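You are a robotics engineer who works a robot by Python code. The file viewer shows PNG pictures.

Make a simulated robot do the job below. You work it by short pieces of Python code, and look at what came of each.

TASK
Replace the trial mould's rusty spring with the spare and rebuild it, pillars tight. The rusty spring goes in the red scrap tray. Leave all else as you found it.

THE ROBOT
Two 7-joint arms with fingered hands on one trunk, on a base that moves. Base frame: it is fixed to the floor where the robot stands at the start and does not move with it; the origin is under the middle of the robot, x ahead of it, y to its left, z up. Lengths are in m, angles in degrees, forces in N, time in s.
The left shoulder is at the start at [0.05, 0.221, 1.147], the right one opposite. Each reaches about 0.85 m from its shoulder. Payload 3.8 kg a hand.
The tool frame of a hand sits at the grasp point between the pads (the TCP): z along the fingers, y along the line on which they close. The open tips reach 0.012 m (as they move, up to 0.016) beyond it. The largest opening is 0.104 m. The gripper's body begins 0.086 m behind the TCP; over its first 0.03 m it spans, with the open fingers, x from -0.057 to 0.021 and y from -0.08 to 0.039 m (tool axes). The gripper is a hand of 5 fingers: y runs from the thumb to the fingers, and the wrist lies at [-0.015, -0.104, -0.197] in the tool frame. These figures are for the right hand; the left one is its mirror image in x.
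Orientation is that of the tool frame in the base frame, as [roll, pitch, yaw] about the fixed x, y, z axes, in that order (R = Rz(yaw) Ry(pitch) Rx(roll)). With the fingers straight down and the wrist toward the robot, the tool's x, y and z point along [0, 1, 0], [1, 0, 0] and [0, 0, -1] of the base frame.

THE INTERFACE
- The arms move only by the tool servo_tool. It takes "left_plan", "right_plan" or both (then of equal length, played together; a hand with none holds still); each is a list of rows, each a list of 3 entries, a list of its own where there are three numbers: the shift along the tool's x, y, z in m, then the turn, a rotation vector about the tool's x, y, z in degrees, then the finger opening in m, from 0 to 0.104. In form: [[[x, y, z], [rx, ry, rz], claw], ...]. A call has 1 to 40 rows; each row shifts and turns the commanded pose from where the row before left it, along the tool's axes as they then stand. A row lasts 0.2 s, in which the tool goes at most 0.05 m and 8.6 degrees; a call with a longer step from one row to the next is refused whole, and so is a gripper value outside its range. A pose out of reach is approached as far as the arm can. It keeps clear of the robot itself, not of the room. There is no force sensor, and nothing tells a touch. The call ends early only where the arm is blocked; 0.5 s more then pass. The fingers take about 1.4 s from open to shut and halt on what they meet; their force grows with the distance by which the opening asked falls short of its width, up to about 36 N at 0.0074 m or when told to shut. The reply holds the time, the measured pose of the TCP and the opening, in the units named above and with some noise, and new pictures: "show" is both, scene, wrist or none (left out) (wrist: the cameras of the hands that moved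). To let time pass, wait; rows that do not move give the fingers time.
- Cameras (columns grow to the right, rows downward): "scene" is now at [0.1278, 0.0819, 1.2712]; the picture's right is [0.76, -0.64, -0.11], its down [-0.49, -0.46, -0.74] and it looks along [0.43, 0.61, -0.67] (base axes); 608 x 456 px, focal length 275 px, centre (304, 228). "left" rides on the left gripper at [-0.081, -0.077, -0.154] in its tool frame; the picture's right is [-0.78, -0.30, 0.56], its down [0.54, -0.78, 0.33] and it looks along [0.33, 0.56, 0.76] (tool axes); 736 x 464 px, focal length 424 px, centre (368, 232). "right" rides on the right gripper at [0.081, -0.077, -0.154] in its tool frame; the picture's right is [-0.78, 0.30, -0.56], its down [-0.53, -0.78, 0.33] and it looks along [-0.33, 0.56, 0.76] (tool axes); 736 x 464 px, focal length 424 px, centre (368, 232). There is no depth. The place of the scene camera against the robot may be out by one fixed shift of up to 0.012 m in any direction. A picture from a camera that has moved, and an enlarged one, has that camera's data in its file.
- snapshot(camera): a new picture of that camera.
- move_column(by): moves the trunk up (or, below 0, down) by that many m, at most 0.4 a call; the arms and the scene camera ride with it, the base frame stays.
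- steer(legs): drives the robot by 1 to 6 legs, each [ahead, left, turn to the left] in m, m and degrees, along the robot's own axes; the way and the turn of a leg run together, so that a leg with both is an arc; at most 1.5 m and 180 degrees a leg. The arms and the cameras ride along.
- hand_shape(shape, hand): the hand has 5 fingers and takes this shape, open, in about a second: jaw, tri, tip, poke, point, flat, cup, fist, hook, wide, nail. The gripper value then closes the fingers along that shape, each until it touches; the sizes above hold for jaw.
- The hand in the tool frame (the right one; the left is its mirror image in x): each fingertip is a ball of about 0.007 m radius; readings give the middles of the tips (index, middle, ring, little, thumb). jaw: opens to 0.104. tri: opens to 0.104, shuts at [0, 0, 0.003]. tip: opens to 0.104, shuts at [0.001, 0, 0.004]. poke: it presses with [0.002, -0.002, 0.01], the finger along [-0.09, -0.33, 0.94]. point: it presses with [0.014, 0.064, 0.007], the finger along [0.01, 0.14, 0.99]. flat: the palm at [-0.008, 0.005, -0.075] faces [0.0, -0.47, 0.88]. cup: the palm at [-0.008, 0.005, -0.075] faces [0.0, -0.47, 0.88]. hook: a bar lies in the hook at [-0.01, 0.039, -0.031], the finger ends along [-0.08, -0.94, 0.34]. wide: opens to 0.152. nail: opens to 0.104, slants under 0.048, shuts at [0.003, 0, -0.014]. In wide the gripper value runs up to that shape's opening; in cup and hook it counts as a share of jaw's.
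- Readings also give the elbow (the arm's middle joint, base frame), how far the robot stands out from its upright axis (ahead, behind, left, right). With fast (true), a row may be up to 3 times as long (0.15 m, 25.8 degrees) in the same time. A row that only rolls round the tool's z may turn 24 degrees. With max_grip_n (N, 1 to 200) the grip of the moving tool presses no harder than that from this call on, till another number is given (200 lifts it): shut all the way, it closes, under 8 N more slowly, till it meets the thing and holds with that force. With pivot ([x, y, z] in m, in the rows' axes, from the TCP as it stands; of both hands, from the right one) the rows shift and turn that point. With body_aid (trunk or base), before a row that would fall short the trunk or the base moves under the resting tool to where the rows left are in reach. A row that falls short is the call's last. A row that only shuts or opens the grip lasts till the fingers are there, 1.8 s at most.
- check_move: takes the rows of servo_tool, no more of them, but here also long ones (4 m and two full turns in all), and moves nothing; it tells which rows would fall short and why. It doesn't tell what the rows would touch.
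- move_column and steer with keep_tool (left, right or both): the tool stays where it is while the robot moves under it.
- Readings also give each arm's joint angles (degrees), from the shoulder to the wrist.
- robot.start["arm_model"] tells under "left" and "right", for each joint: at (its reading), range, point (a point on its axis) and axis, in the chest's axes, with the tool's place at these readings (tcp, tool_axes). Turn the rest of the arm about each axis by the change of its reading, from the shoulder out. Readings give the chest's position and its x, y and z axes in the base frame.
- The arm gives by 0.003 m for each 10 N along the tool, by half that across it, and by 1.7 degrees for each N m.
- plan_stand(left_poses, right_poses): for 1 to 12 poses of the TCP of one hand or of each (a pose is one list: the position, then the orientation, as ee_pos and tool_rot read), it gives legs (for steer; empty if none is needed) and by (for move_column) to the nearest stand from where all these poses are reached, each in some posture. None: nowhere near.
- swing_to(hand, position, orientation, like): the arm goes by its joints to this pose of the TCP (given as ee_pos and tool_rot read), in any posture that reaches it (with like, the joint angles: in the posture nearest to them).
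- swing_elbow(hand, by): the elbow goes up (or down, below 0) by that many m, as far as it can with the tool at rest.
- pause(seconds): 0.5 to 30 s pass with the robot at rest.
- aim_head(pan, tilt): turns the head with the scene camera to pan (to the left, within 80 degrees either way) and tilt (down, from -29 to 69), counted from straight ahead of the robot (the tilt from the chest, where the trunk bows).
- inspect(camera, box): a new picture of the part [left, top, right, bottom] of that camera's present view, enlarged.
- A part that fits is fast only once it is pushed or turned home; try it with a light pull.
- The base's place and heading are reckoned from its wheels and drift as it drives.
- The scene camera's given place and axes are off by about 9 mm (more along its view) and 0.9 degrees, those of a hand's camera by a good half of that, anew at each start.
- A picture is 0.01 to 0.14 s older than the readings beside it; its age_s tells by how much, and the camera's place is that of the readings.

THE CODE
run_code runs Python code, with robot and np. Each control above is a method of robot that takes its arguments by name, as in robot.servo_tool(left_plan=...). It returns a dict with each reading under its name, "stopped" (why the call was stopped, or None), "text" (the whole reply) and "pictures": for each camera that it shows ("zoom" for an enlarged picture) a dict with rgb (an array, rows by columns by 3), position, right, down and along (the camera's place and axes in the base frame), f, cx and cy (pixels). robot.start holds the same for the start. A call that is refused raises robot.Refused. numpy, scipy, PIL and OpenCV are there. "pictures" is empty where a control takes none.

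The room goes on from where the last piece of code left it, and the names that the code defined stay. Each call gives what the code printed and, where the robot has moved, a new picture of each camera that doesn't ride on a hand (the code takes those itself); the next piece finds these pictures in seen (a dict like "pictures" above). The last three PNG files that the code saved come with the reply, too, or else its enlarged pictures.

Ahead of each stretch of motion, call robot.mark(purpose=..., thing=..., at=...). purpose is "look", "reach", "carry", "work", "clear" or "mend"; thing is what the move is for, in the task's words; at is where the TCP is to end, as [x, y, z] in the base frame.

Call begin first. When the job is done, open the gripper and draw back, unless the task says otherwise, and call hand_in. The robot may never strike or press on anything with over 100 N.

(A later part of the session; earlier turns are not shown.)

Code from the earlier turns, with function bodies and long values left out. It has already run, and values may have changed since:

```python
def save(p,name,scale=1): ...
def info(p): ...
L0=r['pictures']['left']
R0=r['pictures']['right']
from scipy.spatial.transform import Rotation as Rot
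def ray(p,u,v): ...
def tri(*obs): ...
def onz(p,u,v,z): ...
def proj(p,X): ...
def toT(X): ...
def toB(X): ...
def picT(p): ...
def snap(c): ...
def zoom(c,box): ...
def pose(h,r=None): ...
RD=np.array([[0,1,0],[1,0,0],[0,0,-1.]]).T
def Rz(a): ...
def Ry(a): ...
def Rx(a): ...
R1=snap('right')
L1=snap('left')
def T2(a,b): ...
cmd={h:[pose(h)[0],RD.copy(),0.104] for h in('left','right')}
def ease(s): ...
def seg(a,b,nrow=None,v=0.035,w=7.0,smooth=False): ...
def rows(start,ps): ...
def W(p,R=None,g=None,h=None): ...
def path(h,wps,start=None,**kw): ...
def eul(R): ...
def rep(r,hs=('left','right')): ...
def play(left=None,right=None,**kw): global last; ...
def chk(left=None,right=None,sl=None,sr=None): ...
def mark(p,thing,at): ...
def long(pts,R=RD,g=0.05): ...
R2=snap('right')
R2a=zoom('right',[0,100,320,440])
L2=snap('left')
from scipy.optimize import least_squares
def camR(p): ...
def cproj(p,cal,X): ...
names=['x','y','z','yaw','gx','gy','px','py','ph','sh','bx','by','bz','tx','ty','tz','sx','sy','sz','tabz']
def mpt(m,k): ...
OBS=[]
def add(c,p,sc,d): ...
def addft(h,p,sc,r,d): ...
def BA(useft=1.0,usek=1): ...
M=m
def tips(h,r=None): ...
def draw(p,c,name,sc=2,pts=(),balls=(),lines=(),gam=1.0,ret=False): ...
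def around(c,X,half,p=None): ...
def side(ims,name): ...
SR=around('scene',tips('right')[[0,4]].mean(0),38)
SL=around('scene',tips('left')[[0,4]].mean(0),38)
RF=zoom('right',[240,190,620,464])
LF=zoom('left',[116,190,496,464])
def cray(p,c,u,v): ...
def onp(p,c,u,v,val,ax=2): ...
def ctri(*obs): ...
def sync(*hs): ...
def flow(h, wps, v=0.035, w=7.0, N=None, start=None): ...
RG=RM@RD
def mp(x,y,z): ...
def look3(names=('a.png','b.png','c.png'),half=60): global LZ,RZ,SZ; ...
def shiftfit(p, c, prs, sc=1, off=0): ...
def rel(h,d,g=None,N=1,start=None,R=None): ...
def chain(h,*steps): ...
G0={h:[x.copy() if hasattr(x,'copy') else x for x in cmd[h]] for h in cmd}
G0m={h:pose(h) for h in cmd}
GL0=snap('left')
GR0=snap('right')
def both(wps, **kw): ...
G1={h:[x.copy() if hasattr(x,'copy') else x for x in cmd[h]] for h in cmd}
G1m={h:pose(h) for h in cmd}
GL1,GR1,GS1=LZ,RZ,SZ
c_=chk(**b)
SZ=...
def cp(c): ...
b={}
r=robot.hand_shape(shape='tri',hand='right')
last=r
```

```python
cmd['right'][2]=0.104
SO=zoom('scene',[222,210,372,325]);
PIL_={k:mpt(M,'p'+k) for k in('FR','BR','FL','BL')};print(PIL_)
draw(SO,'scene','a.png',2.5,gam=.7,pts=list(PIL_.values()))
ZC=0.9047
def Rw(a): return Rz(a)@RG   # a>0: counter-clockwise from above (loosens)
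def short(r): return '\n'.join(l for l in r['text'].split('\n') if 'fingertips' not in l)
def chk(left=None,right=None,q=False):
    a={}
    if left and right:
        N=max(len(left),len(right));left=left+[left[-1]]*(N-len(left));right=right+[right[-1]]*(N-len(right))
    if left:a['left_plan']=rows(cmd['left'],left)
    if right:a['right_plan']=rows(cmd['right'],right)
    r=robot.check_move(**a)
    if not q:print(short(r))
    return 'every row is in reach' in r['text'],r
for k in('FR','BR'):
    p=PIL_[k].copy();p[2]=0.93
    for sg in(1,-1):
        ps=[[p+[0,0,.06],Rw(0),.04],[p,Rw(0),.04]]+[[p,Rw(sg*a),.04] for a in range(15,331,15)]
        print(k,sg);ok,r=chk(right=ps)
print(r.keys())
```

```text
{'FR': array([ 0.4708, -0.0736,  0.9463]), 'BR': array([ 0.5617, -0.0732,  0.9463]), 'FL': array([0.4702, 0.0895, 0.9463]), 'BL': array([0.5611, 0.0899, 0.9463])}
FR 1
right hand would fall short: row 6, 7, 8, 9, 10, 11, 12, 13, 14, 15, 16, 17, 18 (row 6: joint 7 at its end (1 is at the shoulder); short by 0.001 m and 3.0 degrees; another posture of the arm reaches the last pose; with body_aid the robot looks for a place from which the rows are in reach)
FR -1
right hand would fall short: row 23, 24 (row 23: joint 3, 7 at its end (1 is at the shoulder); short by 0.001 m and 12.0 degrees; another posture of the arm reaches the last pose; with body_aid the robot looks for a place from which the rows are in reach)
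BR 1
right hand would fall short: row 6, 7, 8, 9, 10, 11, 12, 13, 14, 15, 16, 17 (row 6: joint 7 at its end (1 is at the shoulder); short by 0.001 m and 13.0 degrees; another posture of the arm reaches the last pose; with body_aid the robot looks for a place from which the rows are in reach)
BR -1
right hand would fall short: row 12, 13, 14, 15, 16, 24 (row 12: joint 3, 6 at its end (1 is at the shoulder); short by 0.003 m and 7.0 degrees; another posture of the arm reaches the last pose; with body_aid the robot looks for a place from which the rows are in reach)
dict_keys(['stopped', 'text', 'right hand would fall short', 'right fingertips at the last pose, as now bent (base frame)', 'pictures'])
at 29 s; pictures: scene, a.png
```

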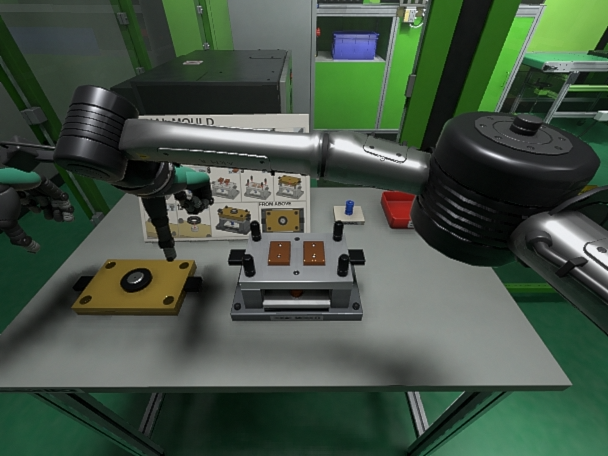

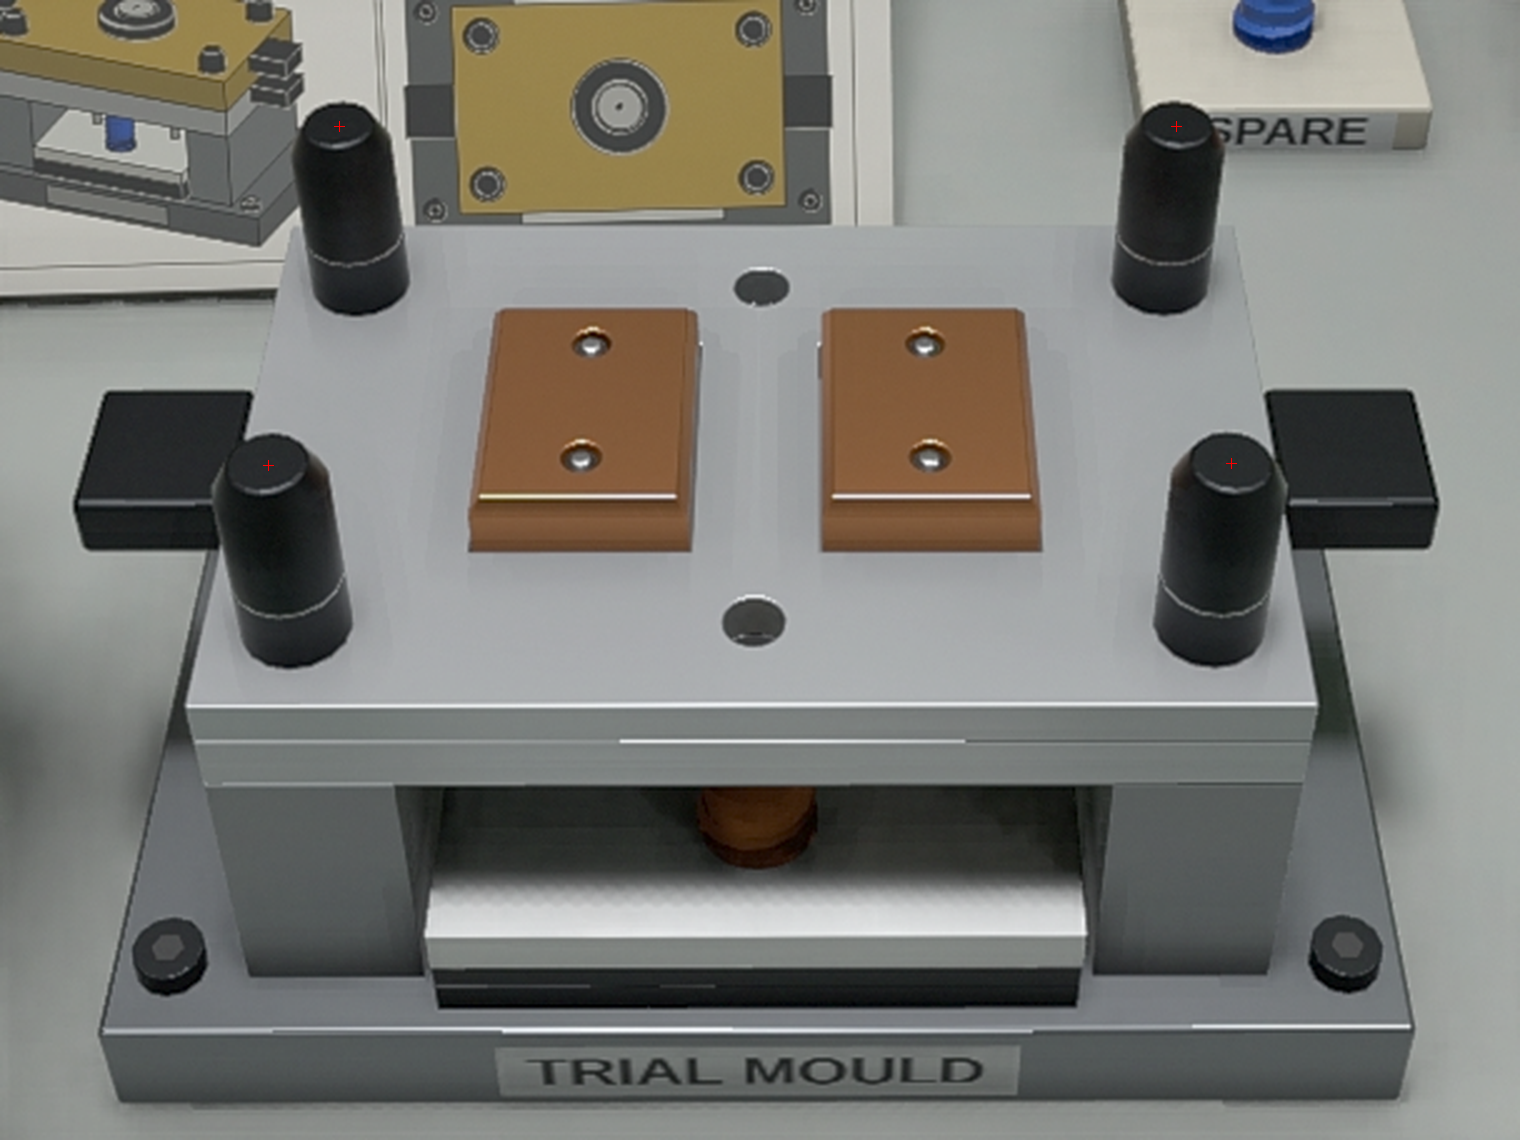

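```python
cmd['right'][0]=cmd['right'][0]+[-0.0012,0.002,0.0006]; cmd['left'][0]=cmd['left'][0]+[0.0008,0.0009,-0.003]
for h in('left',):
  for k in('FL','BL'):
    p=PIL_[k].copy();p[2]=0.93
    for sg in(1,-1):
        ps=[[p+[0,0,.06],Rw(0),.04],[p,Rw(0),.04]]+[[p,Rw(sg*a),.04] for a in range(15,331,15)]
        print(k,sg);ok,r=chk(left=ps)
ZG=0.932
def at(k,z): p=PIL_[k].copy();p[2]=z;return p
ps=flow('right',[((0.48,0.06,0.995),Rw(-70),0.06),(at('FR',0.975),Rw(-140),0.044),(at('FR',ZG),Rw(-150),0.042)],w=8,v=0.035)
print(len(ps));ok,_=chk(right=ps)
if ok:
    mark('reach','front right pillar',at('FR',ZG))
    r=play(right=ps);print(r['text'])
    RZ=zoom('right',[220,170,560,464]);draw(RZ,'right','a.png',1.5,gam=.6,pts=[PIL_['FR']],balls=tips('right'))
    SZ=around('scene',at('FR',0.93),45);draw(SZ,'scene','b.png',1.5,gam=.6,pts=[PIL_['FR']])
```

```text
FL 1
left hand would fall short: row 1, 2, 3, 4, 5, 6, 7, 8, 9, 10, 11, 12, 13, 14, 15, 16, 17, 18, 19, 20, 21, 22, 23, 24 (row 1: the arm would meet the other arm; short by 0.151 m and 0.0 degrees; the last pose is in reach with the trunk moved by 0.05 m; with body_aid the robot looks for a place from which the rows are in reach)
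FL -1
left hand would fall short: row 1, 2, 3, 4, 5, 6, 7, 8, 9, 10, 11, 12, 13, 14, 15, 16, 17, 18, 19, 20, 21, 22, 23, 24 (row 1: the arm would meet the other arm; short by 0.151 m and 0.0 degrees; the last pose is in reach with the trunk moved by 0.05 m; with body_aid the robot looks for a place from which the rows are in reach)
BL 1
left hand would fall short: row 1, 2, 3, 4, 5, 6, 7, 8, 9, 10, 11, 12, 13, 14, 15, 16, 21, 22, 23, 24 (row 1: the arm would meet the other arm; short by 0.148 m and 0.0 degrees; the last pose is in reach with the trunk moved by -0.1 m; with body_aid the robot looks for a place from which the rows are in reach)
BL -1
left hand would fall short: row 1, 2, 3, 4, 5, 6, 7, 8, 9, 11, 12, 13, 14, 15, 16, 17, 18, 19, 20, 21, 22, 23, 24 (row 1: the arm would meet the other arm; short by 0.148 m and 0.0 degrees; another posture of the arm reaches the last pose; with body_aid the robot looks for a place from which the rows are in reach)
21
every row is in reach
t 36.1 stopped None
right [ 0.4717 -0.0745  0.9315] [   0.2   -0.2 -149.7] gap 0.0415 err(mm) [ 0.9 -0.9 -0.5] J [113.8, 9.4, -117.6, 69.0, -52.2, 108.1, 22.3]
time_s: 36.1
left_ee_pos: [0.2693, 0.828, 0.985]
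left_tool_rot: [180.0, 0.0, 114.6]
left_finger_gap: 0.0586
left_shape: jaw
left_fingertips: [[-0.0053, 0.0368, 0.0046], [0.0114, 0.0368, 0.0036], [0.0276, 0.038, 0.0009], [0.0421, 0.0387, -0.0117], [0.0004, -0.0376, 0.0025]]
left_joint angles: [34.3, 93.7, -22.1, 111.2, 80.7, -58.1, 23.4]
left_elbow: [-0.1548, 0.7394, 1.1623]
right_ee_pos: [0.4508, 0.372, 0.9315]
right_tool_rot: [179.8, -0.2, -35.2]
right_finger_gap: 0.0415
right_shape: tri
right_fingertips: [[0.0096, 0.0285, 0.004], [-0.0095, 0.0285, 0.0039], [-0.0252, -0.0072, -0.0557], [-0.0376, -0.0081, -0.0618], [-0.0004, -0.0282, 0.0029]]
right_joint angles: [113.8, 9.4, -117.6, 69.0, -52.2, 108.1, 22.3]
right_elbow: [0.4001, 0.1658, 1.2092]
right joints allow a turn about the tool's z of: [150.0, -200.0]
trunk travel left (down, up): [-0.225, 0.231]
robot x, y, heading: [-0.0093, 0.2442, 24.5]
stands out: [0.614, 0.358, 0.576, 0.335]
chest position: [0.0025, 0.2486, 1.1516]
chest axes: [[0.9, 0.4119, -0.1427], [-0.4162, 0.9093, -0.0001], [0.1297, 0.0595, 0.9898]]
head pan, tilt: [-0.1, 32.1]
at 36 s; pictures: scene, a.png, b.png
```

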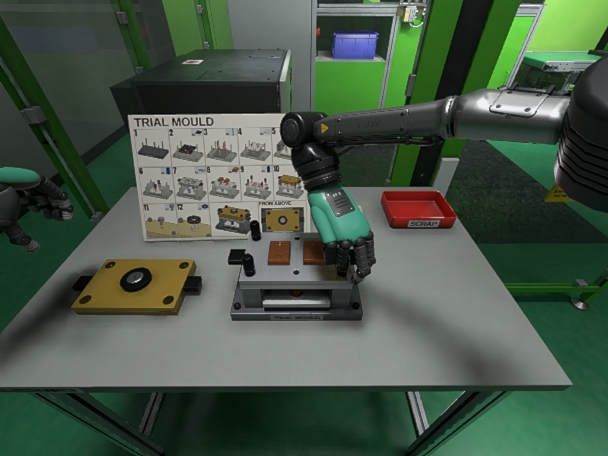

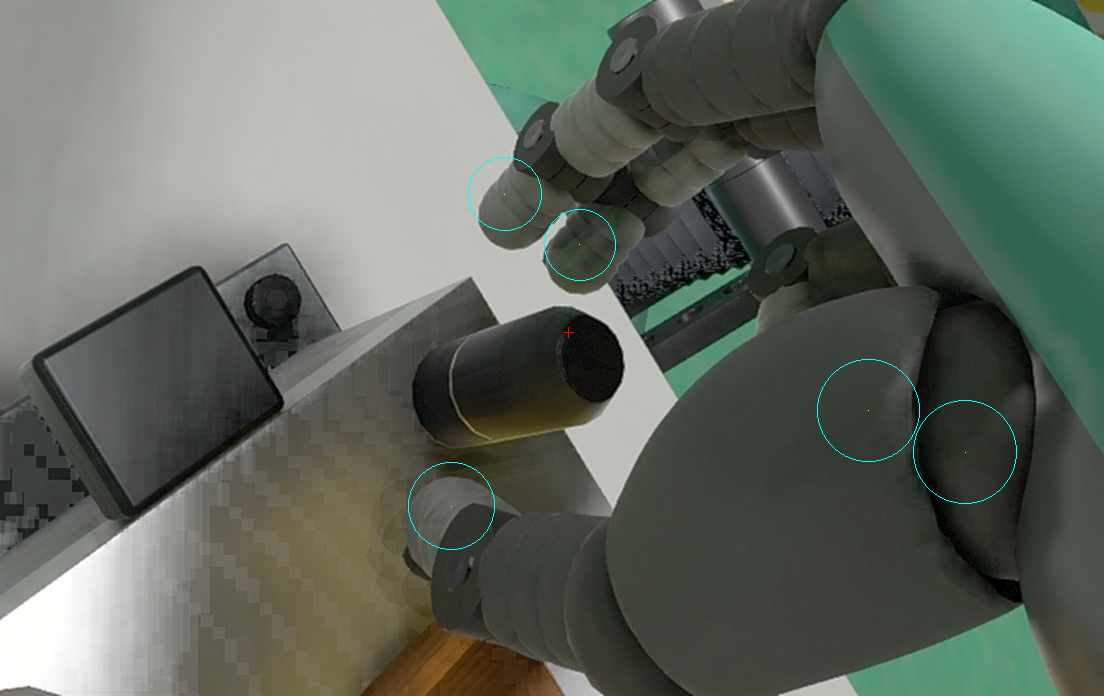

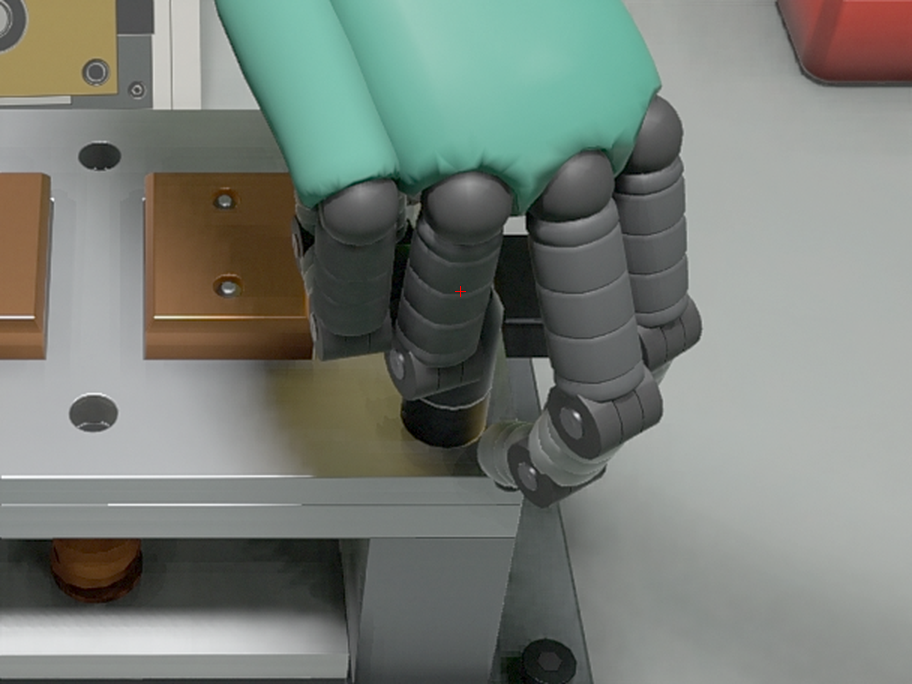

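```python
def camtool(p,P,R): return R.T@(p['position']-P)*1000, np.degrees(Rot.from_matrix(R.T@camR(p)).as_rotvec())
print(camtool(RZ,*pose('right')))
print(camtool(GR1,*G1m['right']))
print(camtool(GR0,*G0m['right']))
print(camtool(GL1,*G1m['left']))
print(camtool(GL0,*G0m['left']))
print(info(RZ));print(info(RF));print(info(R2a))
R3=snap('right');print(info(R3));draw(R3,'right','a.png',2,gam=.6,pts=[PIL_['FR'],PIL_['BR'],mpt(M,'sFR'),mpt(M,'bFR')],balls=tips('right'))
```

```text
(array([  80.1354,  -78.4956, -154.3962]), array([-38.6368,  38.4975, 143.55  ]))
(array([  83.1644,  -76.9771, -153.5454]), array([-38.5078,  38.4198, 143.8024]))
(array([  83.0593,  -76.6104, -153.3339]), array([-38.6046,  38.641 , 143.6333]))
(array([ -82.3713,  -77.0853, -152.8319]), array([ -38.4735,  -38.5555, -143.5556]))
(array([ -82.0465,  -76.118 , -152.5765]), array([ -38.7482,  -38.3475, -143.6026]))
{'position': [0.5801, -0.1034, 1.0859], 'right': [-0.6467, 0.5225, 0.5557], 'down': [0.3996, 0.8526, -0.3367], 'along': [-0.6498, 0.0043, -0.7601], 'f': 669.3, 'cx': 333.3, 'cy': 97.9, 'age_s': 0.031}
{'position': [0.4188, -0.0448, 1.1748], 'right': [0.2974, -0.7754, 0.5571], 'down': [-0.7757, -0.5364, -0.3324], 'along': [0.5566, -0.3333, -0.761], 'f': 718.2, 'cx': 263.0, 'cy': 71.1, 'age_s': 0.034}
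{'position': [0.4189, -0.0445, 1.1749], 'right': [0.2977, -0.7753, 0.557], 'down': [-0.7754, -0.5367, -0.3327], 'along': [0.5568, -0.3329, -0.761], 'f': 578.7, 'cx': 502.2, 'cy': 180.1, 'age_s': 0.05}
{'position': [0.5801, -0.1034, 1.0859], 'right': [-0.6467, 0.5225, 0.5557], 'down': [0.3996, 0.8526, -0.3367], 'along': [-0.6498, 0.0043, -0.7601], 'f': 424.1, 'cx': 368.0, 'cy': 232.0, 'age_s': 0.031}
at 36 s; pictures: a.png
```

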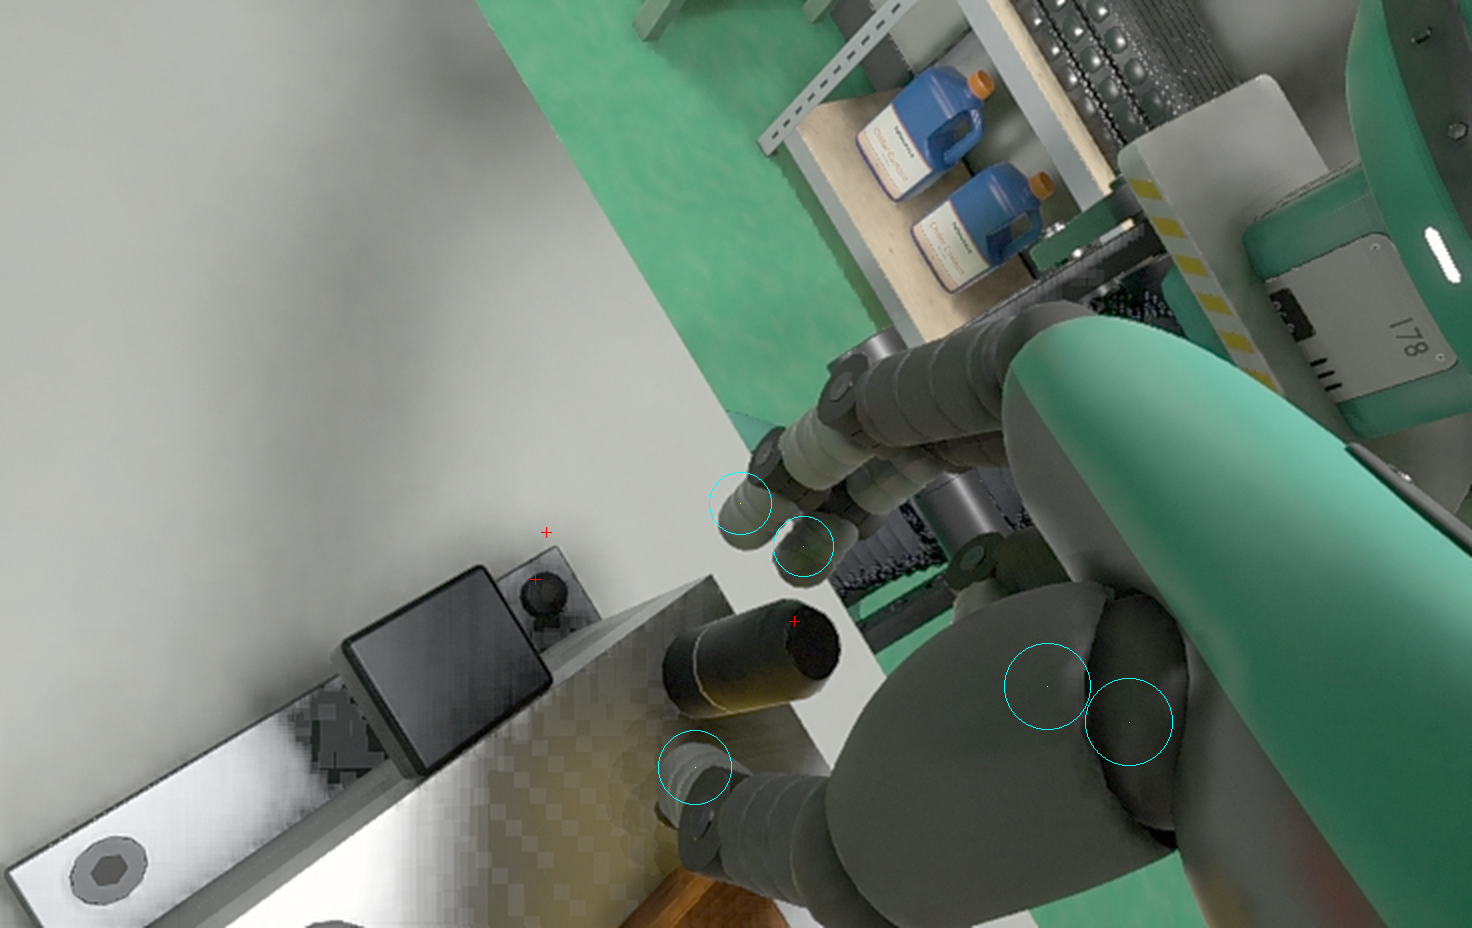

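```python
CT={'right':np.array([.0812,-.077,-.154]),'left':np.array([-.0812,-.077,-.154])}
RC={'right':RD.T@Rz(0)@camR(R0),'left':RD.T@camR(L0)}
print([np.degrees(Rot.from_matrix(RC[h]).as_rotvec()) for h in RC])
mir=np.diag([-1,1,1.])
rv=(Rot.from_matrix(RC['right']).as_rotvec()+Rot.from_matrix(RC['left']).as_rotvec()*[1,-1,-1])/2
RC={'right':Rot.from_rotvec(rv).as_matrix(),'left':Rot.from_rotvec(rv*[1,-1,-1]).as_matrix()}
def cpose(h,p=None):
    p=p or snap(h);R=camR(p)@RC[h].T;return np.array(p['position'])-R@CT[h],R
for nm,h,p,c in [('R1','right',R1,None),('R2','right',R2,(0.495,-0.125,1.02)),('GR0','right',GR0,G0['right'][0]),('GR1','right',GR1,G1['right'][0]),('R3','right',R3,cmd['right'][0]),('L1','left',L1,None),('L2','left',L2,(0.495,0.15,1.02)),('GL0','left',GL0,G0['left'][0]),('GL1','left',GL1,G1['left'][0])]:
    P,R=cpose(h,p);print(nm,P,eul(R),None if c is None else np.round((P-c)*1000,1))
def tips(h,r=None,p=None):
    r=r or last;P,R=cpose(h,p);return np.array([P+R@np.array(x) for x in r[h+'_fingertips']])
FT=[]
def addft(c,h,p,sc,ft,d,pp=None,off=0):
    P,R=cpose(h,pp or p)
    for i,(u,v) in d.items(): FT.append((c,p,P+R@np.array(ft[i]),np.array([(u-off)/sc,v/sc])))
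ftR=[[0.0059,0.0415,0.0037],[-0.0113,0.042,0.004],[-0.0276,0.0433,0.0002]];ftL=[[-0.0064,0.0416,0.0039],[0.0108,0.0426,0.0032],[0.027,0.043,-0.0003]]
addft('right','right',RF,2,ftR,{0:(588,166),1:(678,227),2:(780,273)})
addft('left','left',LF,2,ftL,{0:(901,151),1:(810,209),2:(714,255)})
addft('right','right',RZ,1.5,last['right_fingertips'],{0:(513,214),1:(580,258)})
addft('scene','right',SR,1.5,ftR,{0:(1307,213),1:(1396,213)},pp=RF,off=912)
addft('scene','left',SL,1.5,ftL,{0:(536,209),1:(446,211)},pp=LF)
add('right',R3,2,dict(pFR=(813,647),bFR=(556,545),bBR=(5,873),sFR=(543,594),sBR=(109,870)))
add('left',GL0,1,{}) 
m,cal,s=BA(1,1)
print(np.round(s.fun[:2*len(OBS)+2*len(FT)].reshape(-1,2).T,1))
m,cal,s=BA(0,1)
```

```text
[array([-38.6327,  38.4218, 143.6267]), array([ -38.5284,  -38.4486, -143.6438])]
R1 [0.3619 0.058  1.0391] [-0. -0.  0.] None
R2 [ 0.4962 -0.1256  1.021 ] [-0.  -0.1  0.1] [ 1.2 -0.6  1. ]
GR0 [ 0.5158 -0.1054  0.9267] [ 0.  -0.3 -0. ] [-1.3  3.9  2.2]
GR1 [ 0.5174 -0.1046  0.9919] [0.  0.  0.5] [0.3 4.8 0.4]
R3 [ 0.4722 -0.0729  0.932 ] [   0.1   -0.3 -149.6] [1.4 0.7 0. ]
L1 [0.3858 0.422  1.0294] [ 0.  -0.   0.1] None
L2 [0.4931 0.1505 1.0254] [-0.1 -0.   0. ] [-1.9  0.5  5.4]
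GL0 [0.5157 0.1242 0.9229] [ 0.2 -0.1  0.2] [ 1.2  0.1 -3.1]
GL1 [0.5169 0.1225 0.9862] [-0.1  0.1 -0.1] [ 2.4 -1.6 -6.8]
cost 46.632525316167346
{'x': 0.5164, 'y': 0.0106, 'z': 0.9328, 'yaw': 0.187, 'gx': 0.0631, 'gy': 0.0981, 'px': 0.0452, 'py': 0.0812, 'ph': 0.016, 'sh': 0.0147, 'bx': 0.0744, 'by': 0.1249, 'bz': -0.1076, 'tx': 0.0151, 'ty': 0.1277, 'tz': -0.0003, 'sx': 0.06, 'sy': 0.1138, 'sz': -0.1033, 'tabz': -0.132}
scene [  0.973    7.0809 -22.0584] [ 0.0116  0.2067 -0.0535] 0.009838183188877182
left [-0.2944 -2.4854  7.8282] [-0.4435 -0.2622  0.1309] 0.0016629379844895864
right [-5.0523 -4.8702 11.3666] [-0.2359  0.3743 -0.3478] -0.0012289258633674273
sd [0.0002 0.0002 0.0008 0.0808]
[[-0.2  0.   0.6 -1.1 -0.7 -0.3 -0.5  0.5  0.5 -0.6  0.3  0.7 -1.1 -0.3  0.6  0.2 -0.3  1.6 -0.5 -0.6  0.2  2.1  0.9  0.8  0.3 -0.5  1.  -0.1  1.4 -1.2  0.6
  -0.5  0.3 -1.9  0.7 -1.2  1.6 -0.9 -1.   0.1 -1.8 -0.8 -0.4  0.3  1.  -0.2 -0.3 -0.5 -0.1  0.6 -0.8 -0.3 -0.4 -0.2 -0.4  0.7  0.   0.9  0.9  0.8  2.2  1.6
   1.5  0.2  1.7  0.8  0.9  1.   0.9]
 [ 0.3 -0.4  0.  -0.2  0.4  0.4 -0.1  0.1 -0.4  0.  -0.4 -0.7 -0.3  1.4  1.2  0.1 -0.4 -0.4  0.3  0.  -1.1  2.2  0.2 -2.9 -0.5  0.4  0.3  0.2 -1.2 -1.7 -0.6
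   1.2 -0.1 -0.4 -0.3  0.8  1.   0.8  1.3 -0.8 -0.4  0.   0.2  0.3  0.3 -0.4 -0.4  0.2  0.1  0.  -0.8  0.5 -2.3  0.9  0.1  0.2 -0.4  1.3  1.4  1.  -0.1 -0.4
  -0.1  0.   1.2  0.1  0.1  0.2 -0.5]]
cost 34.71468716610801
{'x': 0.5163, 'y': 0.0109, 'z': 0.9392, 'yaw': 0.2584, 'gx': 0.0632, 'gy': 0.0983, 'px': 0.0453, 'py': 0.0813, 'ph': 0.0159, 'sh': 0.0147, 'bx': 0.0745, 'by': 0.1251, 'bz': -0.1078, 'tx': 0.0151, 'ty': 0.128, 'tz': -0.0004, 'sx': 0.0601, 'sy': 0.1141, 'sz': -0.1035, 'tabz': -0.1323}
scene [  0.8339   2.6251 -27.2856] [ 0.0674  0.1818 -0.1152] 0.009159543432921918
left [-4.6404 -4.2013  1.9558] [-0.4503 -0.2394  0.0489] 0.005385451543876896
right [-1.3048 -7.39    6.0857] [-0.2579  0.3046 -0.479 ] 0.0006361566416876146
sd [0.0002 0.0002 0.0039 0.0892]
at 36 s; pictures: none, as the robot has not moved
```

```python
FH=[]  # fingertips in the hand camera, in tool frame
def addfh(h,p,sc,ft,d,off=0):
    for i,(u,v) in d.items(): FH.append((h,p,np.array(ft[i]),np.array([(u-off)/sc,v/sc])))
addfh('right',RF,2,ftR,{0:(588,166),1:(678,227),2:(780,273)})
addfh('left',LF,2,ftL,{0:(901,151),1:(810,209),2:(714,255)})
addfh('right',RZ,1.5,last['right_fingertips'],{0:(513,214),1:(580,258)})
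FS=[f for f in FT if f[0]=='scene']
def toolcam(h,p):
    q=dict(p);q['position']=CT[h];q['right'],q['down'],q['along']=RC[h].T;return q
def BA2():
    keys=[];
    def key(c,p):
        k=(c,)+tuple(np.round(p['position'],3))
        if k not in keys:keys.append(k)
        return keys.index(k)
    idx=[key(c,p) for c,p,_,_ in OBS];nn=len(names)
    def un(x): return dict(zip(names,x[:nn])),{c:x[nn+7*i:nn+7*i+7] for i,c in enumerate(('scene','left','right'))},x[nn+21:].reshape(-1,6)
    def res(x):
        m,cal,nu=un(x);e=[]
        for (c,p,k,uv),i in zip(OBS,idx):
            X=mpt(m,k)-nu[i,:3];cc=cal[c].copy();cc[3:6]+=nu[i,3:]
            e+=list((cproj(p,cc,X)-uv)/p['f']/0.0012)
        for h,p,X,uv in FH: e+=list((cproj(toolcam(h,p),cal[h],X)-uv)/p['f']/0.004)
        for c,p,X,uv in FS: e+=list((cproj(p,cal[c],X)-uv)/p['f']/0.005)
        for c in cal:
            s=1 if c=='scene' else .55
            e+=list(cal[c][:3]/(np.array([.006,.006,.014])*s))+list(cal[c][3:6]/np.radians(0.6*s))+[cal[c][6]/0.01]
        e+=list((nu[:,:3]/0.001).ravel())+list((nu[:,3:]/np.radians(0.07)).ravel())
        return np.array(e)
    s=least_squares(res,np.r_[[M[k] for k in names],np.zeros(21+6*len(keys))],x_scale='jac',loss='soft_l1')
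    m,cal,nu=un(s.x);print('cost',s.cost);print({k:round(float(v),4) for k,v in m.items()})
    for c in cal:print(c,cal[c][:3]*1000,np.degrees(cal[c][3:6]),cal[c][6])
    for k,n_ in zip(keys,nu):print(k[0],np.array(k[1:]),np.round(n_[:3]*1000,1),np.round(np.degrees(n_[3:]),2))
    C=np.linalg.inv(s.jac.T@s.jac);print('sd',np.sqrt(np.diag(C))[:4])
    return m,cal,s
m,cal,s=BA2()
n_=len(OBS);print(np.round(s.fun[2*n_:2*n_+2*len(FH)+2*len(FS)].reshape(-1,2).T,1))
```

```text
cost 30.96623471010482
{'x': 0.5157, 'y': 0.0095, 'z': 0.9336, 'yaw': 0.1091, 'gx': 0.0626, 'gy': 0.0976, 'px': 0.0448, 'py': 0.0809, 'ph': 0.0159, 'sh': 0.0142, 'bx': 0.0741, 'by': 0.1243, 'bz': -0.1076, 'tx': 0.015, 'ty': 0.127, 'tz': -0.0002, 'sx': 0.0597, 'sy': 0.1133, 'sz': -0.1031, 'tabz': -0.1319}
scene [  1.5661   6.1083 -20.3098] [-0.0892  0.3023 -0.014 ] 0.0023646342327799164
left [ 0.9103 -2.4764  8.1896] [-0.391  -0.1276  0.1918] -0.0015884785327641322
right [-3.4555 -4.4323 12.9369] [-0.3851  0.2099 -0.3516] -0.004203103890184675
scene [ 0.172 -0.     1.273] [-0.1  0.3 -0.1] [-0.   -0.01 -0.  ]
right [0.285 0.139 1.193] [ 0.3 -0.   1.1] [ 0.02  0.01 -0.01]
right [ 0.419 -0.045  1.175] [-0.   0.6 -1.1] [-0.   -0.02 -0.01]
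left [0.416 0.07  1.18 ] [0.4 0.1 0.2] [-0.01 -0.01  0.01]
right [ 0.58  -0.103  1.086] [-0.6 -1.9 -0. ] [-0.01  0.01  0.01]
sd [0.0008 0.0007 0.0013 0.1996]
[[-0.   0.2  0.1  0.7 -0.  -0.2 -1.1  1.   0.3  0.4  0.1 -0. ]
 [ 0.5  0.7  0.2  0.1 -0.2  0.1 -1.1  0.5  0.1  0.   0.3 -0.4]]
at 36 s; pictures: none, as the robot has not moved
```

```python
CAL=cal;M=m
C0=np.array([M['x'],M['y'],0]);ZT=M['z']+M['tabz'];ZC=M['z']-0.0257
PIL_={k:mpt(M,'p'+k) for k in('FR','BR','FL','BL')};print(PIL_,ZT,ZC)
def turn(h,a,dz=0.0,step=18.0,g=None,start=None,slow0=True):
    s=start or cmd[h];N=int(np.ceil(abs(a)/step))+1
    w=np.ones(N);w[0]=.4 if slow0 else .6;w[-1]=.6
    if N<3:w[:]=1
    u=np.cumsum(w)/w.sum()
    return [[s[0]+np.array([0,0,dz*x]),Rz(a*x)@s[1],s[2] if g is None else g] for x in u]
def ptop(h,k,half=70):
    return around(h,PIL_[k],half)
mark('work','front right pillar',at('FR',ZG))
r=play(right=chain('right',((-0.0002,0.0026,0),0.03,1),((0,0,0),0.0,1)))
print(r['right_fingertips'])
A0=zoom('right',[290,230,490,400]);A0p=cpose('right',A0)
try:
    r=play(right=turn('right',190,0.0015))
except robot.Refused as e:
    print('refused',e)
print(r['right_fingertips'],cpose('right')[0])
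A1=zoom('right',[290,230,490,400])
side([draw(A0,'right',0,1.25,gam=.5,ret=1,pts=[PIL_['FR']]),draw(A1,'right',0,1.25,gam=.5,ret=1,pts=[PIL_['FR']])],'a.png')
SZ=around('scene',at('FR',0.93),38);draw(SZ,'scene','b.png',2,gam=.6,pts=[PIL_['FR']])
```

```text
{'FR': array([ 0.471 , -0.0715,  0.9495]), 'BR': array([ 0.5606, -0.0713,  0.9495]), 'FL': array([0.4707, 0.0903, 0.9495]), 'BL': array([0.5603, 0.0905, 0.9495])} 0.8017002437830494 0.9078865967329128
t 37.8 stopped None
right [ 0.4705 -0.0708  0.9309] [   0.2    0.  -149.5] gap 0.0115 err(mm) [-0.1  0.2 -1.1] J [113.7, 9.0, -117.4, 68.7, -52.1, 108.2, 22.4]
[[0.0093, 0.0124, 0.0045], [-0.0086, 0.0129, 0.0038], [-0.025, -0.0071, -0.0587], [-0.0362, -0.0072, -0.064], [0.0, -0.0133, 0.004]]
t 40.7 stopped None
right [ 0.4686 -0.0728  0.9337] [-0.6 -0.3 40.7] gap 0.0072 err(mm) [-2.  -1.8  0.2] J [127.7, 48.0, -125.1, 122.1, -105.0, 38.4, -138.8]
[[0.0121, 0.008, 0.0028], [-0.0101, 0.0121, 0.0028], [-0.0252, -0.0049, -0.0665], [-0.0377, -0.006, -0.0697], [-0.0001, -0.0117, 0.0024]] [ 0.4692 -0.0718  0.9319]
at 41 s; pictures: scene, a.png, b.png
```

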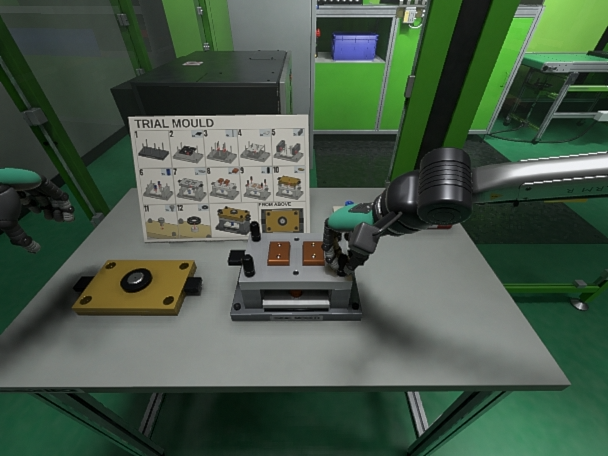

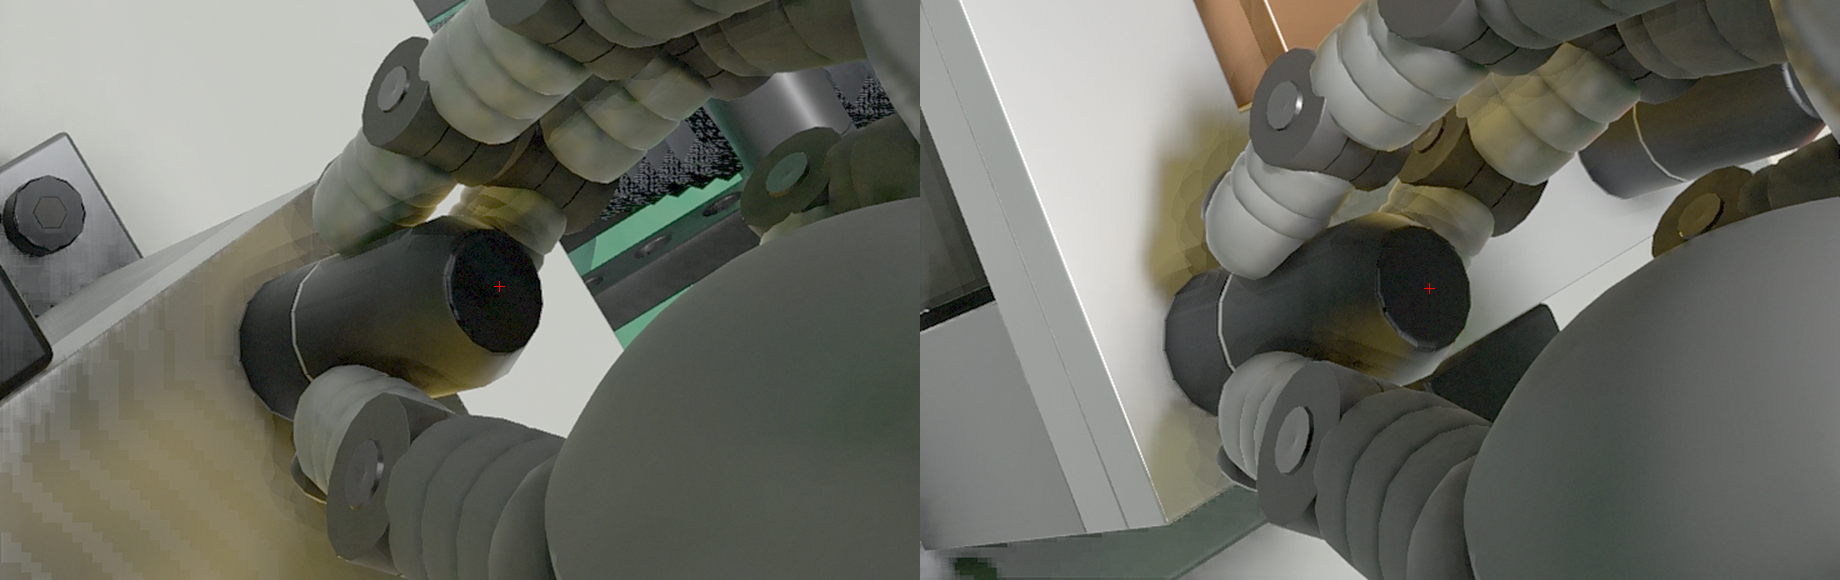

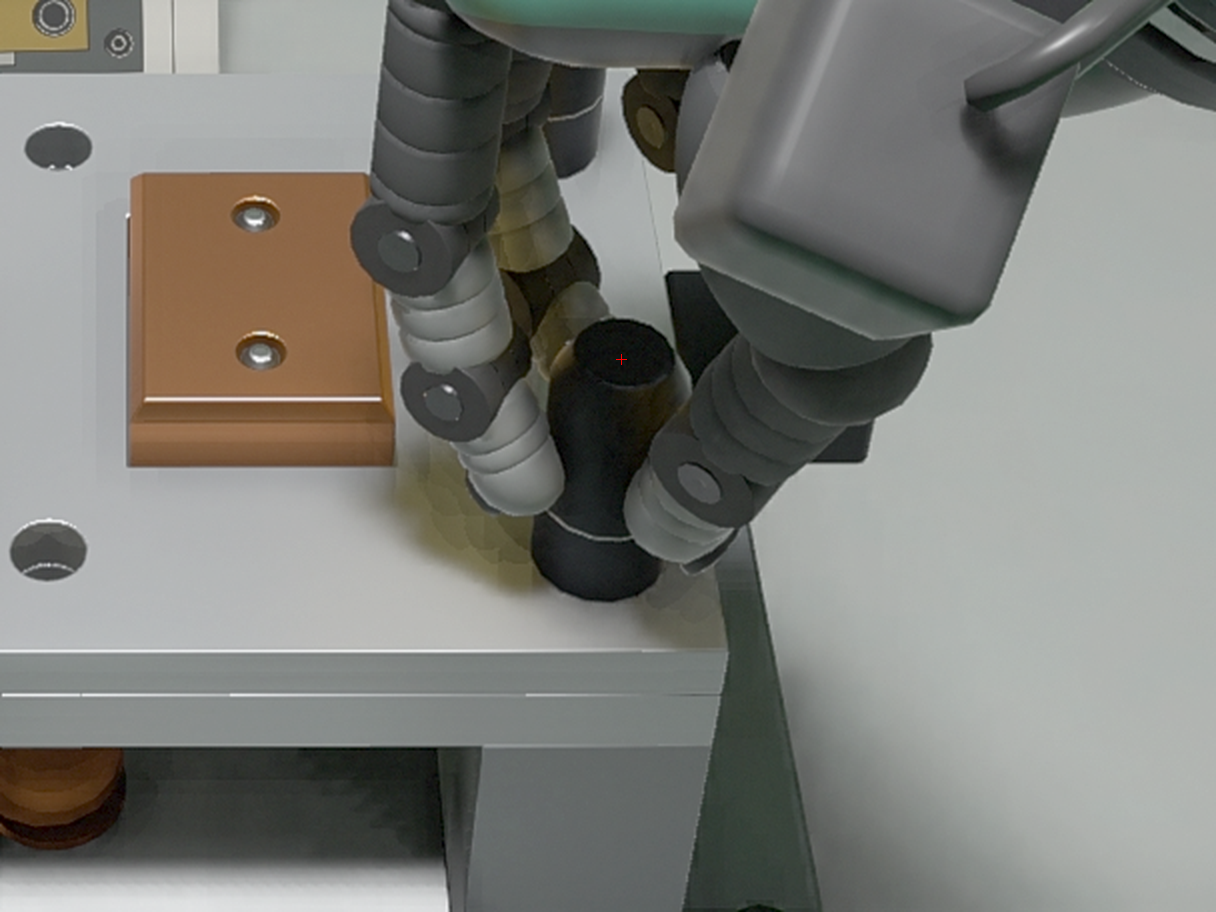

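```python
B0=SZ
r=play(right=chain('right',((0,0,0.004),None,2)))
print(r['right_fingertips'],cpose('right')[0])
B1=around('scene',at('FR',0.93),38)
A2=zoom('right',[290,230,490,400])
side([draw(A1,'right',0,1.25,gam=.5,ret=1,pts=[PIL_['FR']]),draw(A2,'right',0,1.25,gam=.5,ret=1,pts=[PIL_['FR']])],'a.png')
draw(B1,'scene','b.png',2,gam=.6,pts=[PIL_['FR']])
```

```text
t 41.4 stopped None
right [ 0.469  -0.0729  0.9342] [-0.6 -0.1 40.9] gap 0.0065 err(mm) [-1.6 -2.  -3.3] J [127.9, 48.0, -125.0, 122.1, -104.4, 38.6, -139.2]
[[0.0115, 0.0087, 0.0038], [-0.0092, 0.0114, 0.0041], [-0.0252, -0.0049, -0.0665], [-0.0377, -0.006, -0.0697], [0.0008, -0.0124, 0.0029]] [ 0.4695 -0.071   0.9351]
at 41 s; pictures: scene, a.png, b.png
```

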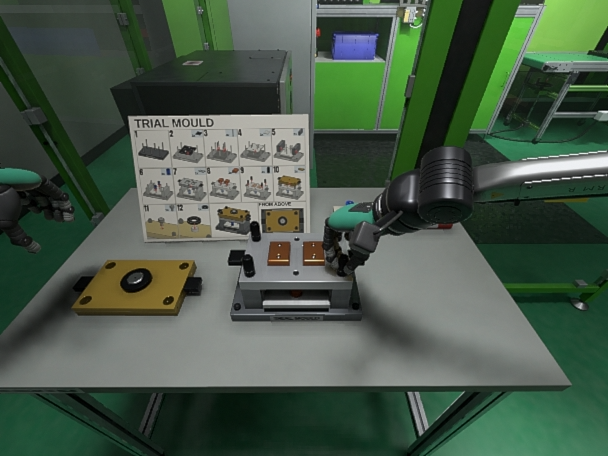

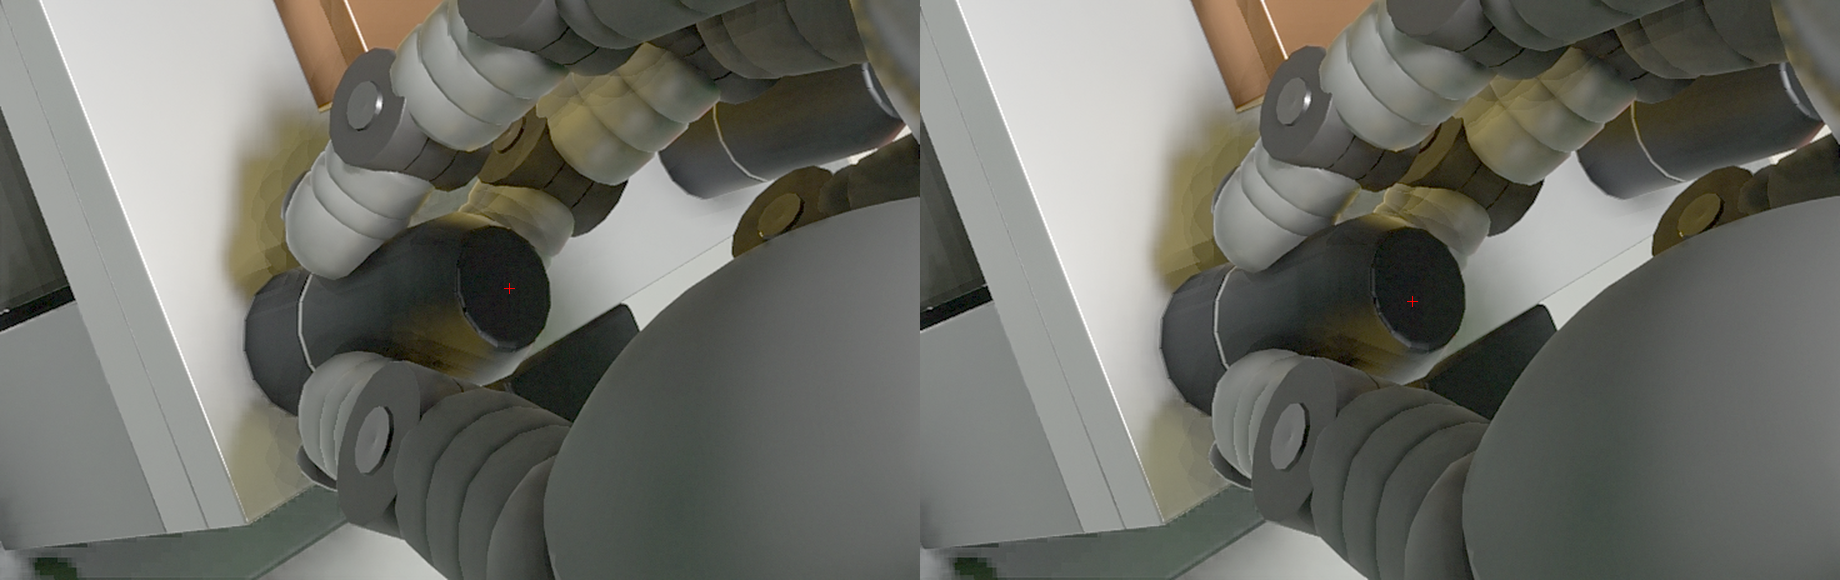

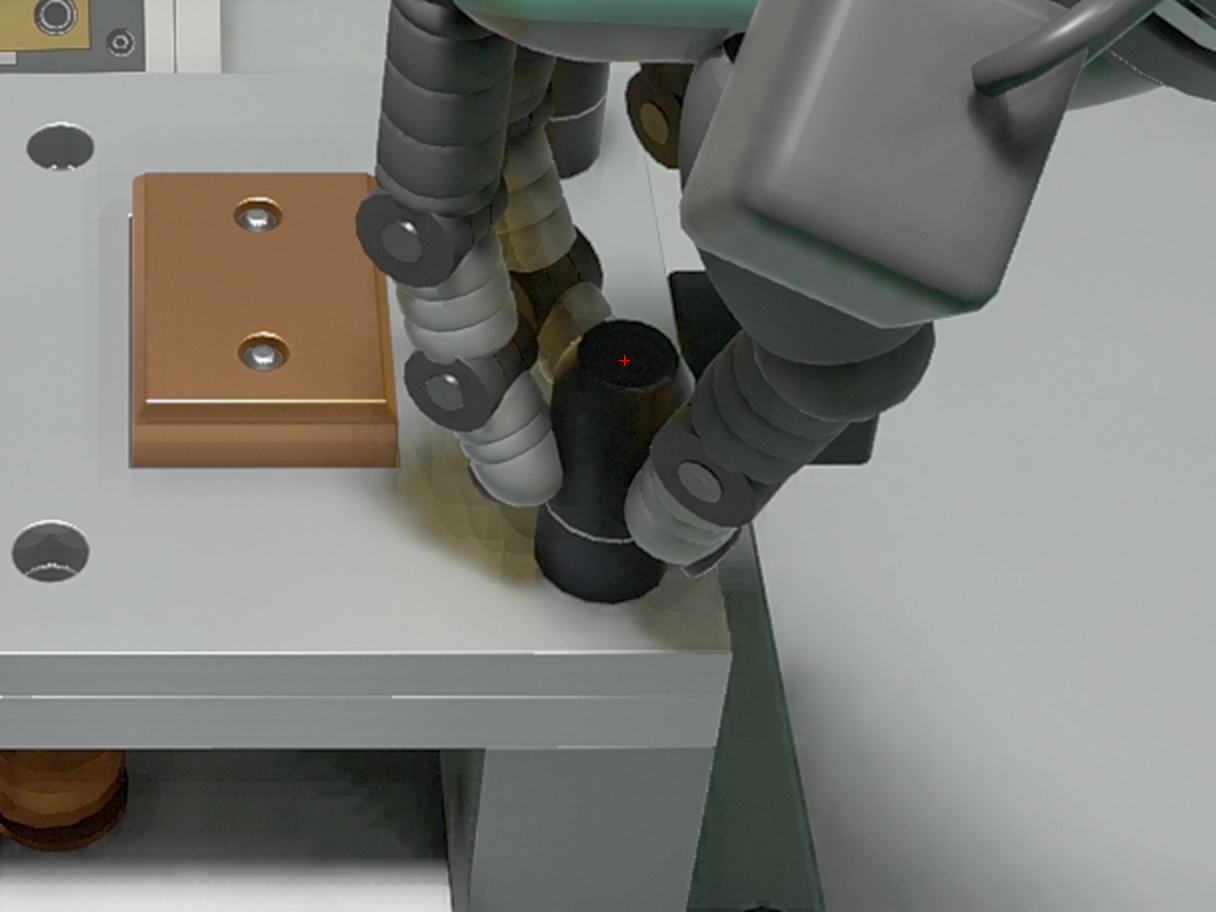

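```python
def yaw(h): 
    return cmd_yaw[h]
PA={k:PIL_[k].copy() for k in PIL_}
def rewind(h,a,z,g=0.036,step=22.0):
    s=cmd[h];ps=seg(s,[np.r_[s[0][:2],z],s[1],g],nrow=1)
    ps+=turn(h,a,0,step=step,start=ps[-1],slow0=False);return ps
def shut(h,start=None): return rel(h,(0,0,0),0.0,1,start=start)
ps=rewind('right',-280,0.933)
ok,_=chk(right=ps+turn('right',280,0.004,start=ps[-1],step=20))
if ok:
    r=play(right=ps+shut('right',ps[-1]),max_grip_n=20);print(r['right_fingertips'],r['right_elbow'])
    A0=zoom('right',[290,230,490,400])
    r=play(right=turn('right',280,0.004,step=20));print(r['right_fingertips'])
    B1=around('scene',at('FR',0.93),38)
    A2=zoom('right',[290,230,490,400])
    side([draw(A0,'right',0,1.25,gam=.5,ret=1,pts=[PIL_['FR']]),draw(A2,'right',0,1.25,gam=.5,ret=1,pts=[PIL_['FR']])],'a.png')
    draw(B1,'scene','b.png',2,gam=.6,pts=[PIL_['FR']])
```

```text
every row is in reach
t 46.4 stopped None
right [ 0.4703 -0.0705  0.9323] [  0.   -0.1 120.5] gap 0.0134 err(mm) [-0.3  0.5 -0.7] J [114.9, 35.5, -115.3, 87.7, -37.0, 68.3, 94.7]
[[0.0092, 0.0117, 0.0042], [-0.009, 0.01, 0.0043], [-0.0252, -0.007, -0.0567], [-0.036, -0.0075, -0.0634], [-0.0005, -0.016, 0.0027]] [0.4194, 0.0326, 1.2025]
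t 49.8 stopped None
right [ 0.4721 -0.0728  0.9334] [ 0.1  0.2 40.6] gap 0.0093 err(mm) [ 1.5 -1.8 -3.6] J [128.6, 47.4, -126.1, 121.3, -102.7, 37.5, -139.9]
[[0.0086, 0.0112, 0.0041], [-0.0086, 0.0088, 0.0043], [-0.0253, -0.0054, -0.0657], [-0.037, -0.0067, -0.0699], [0.0005, -0.0142, 0.0031]]
at 50 s; pictures: scene, a.png, b.png
```

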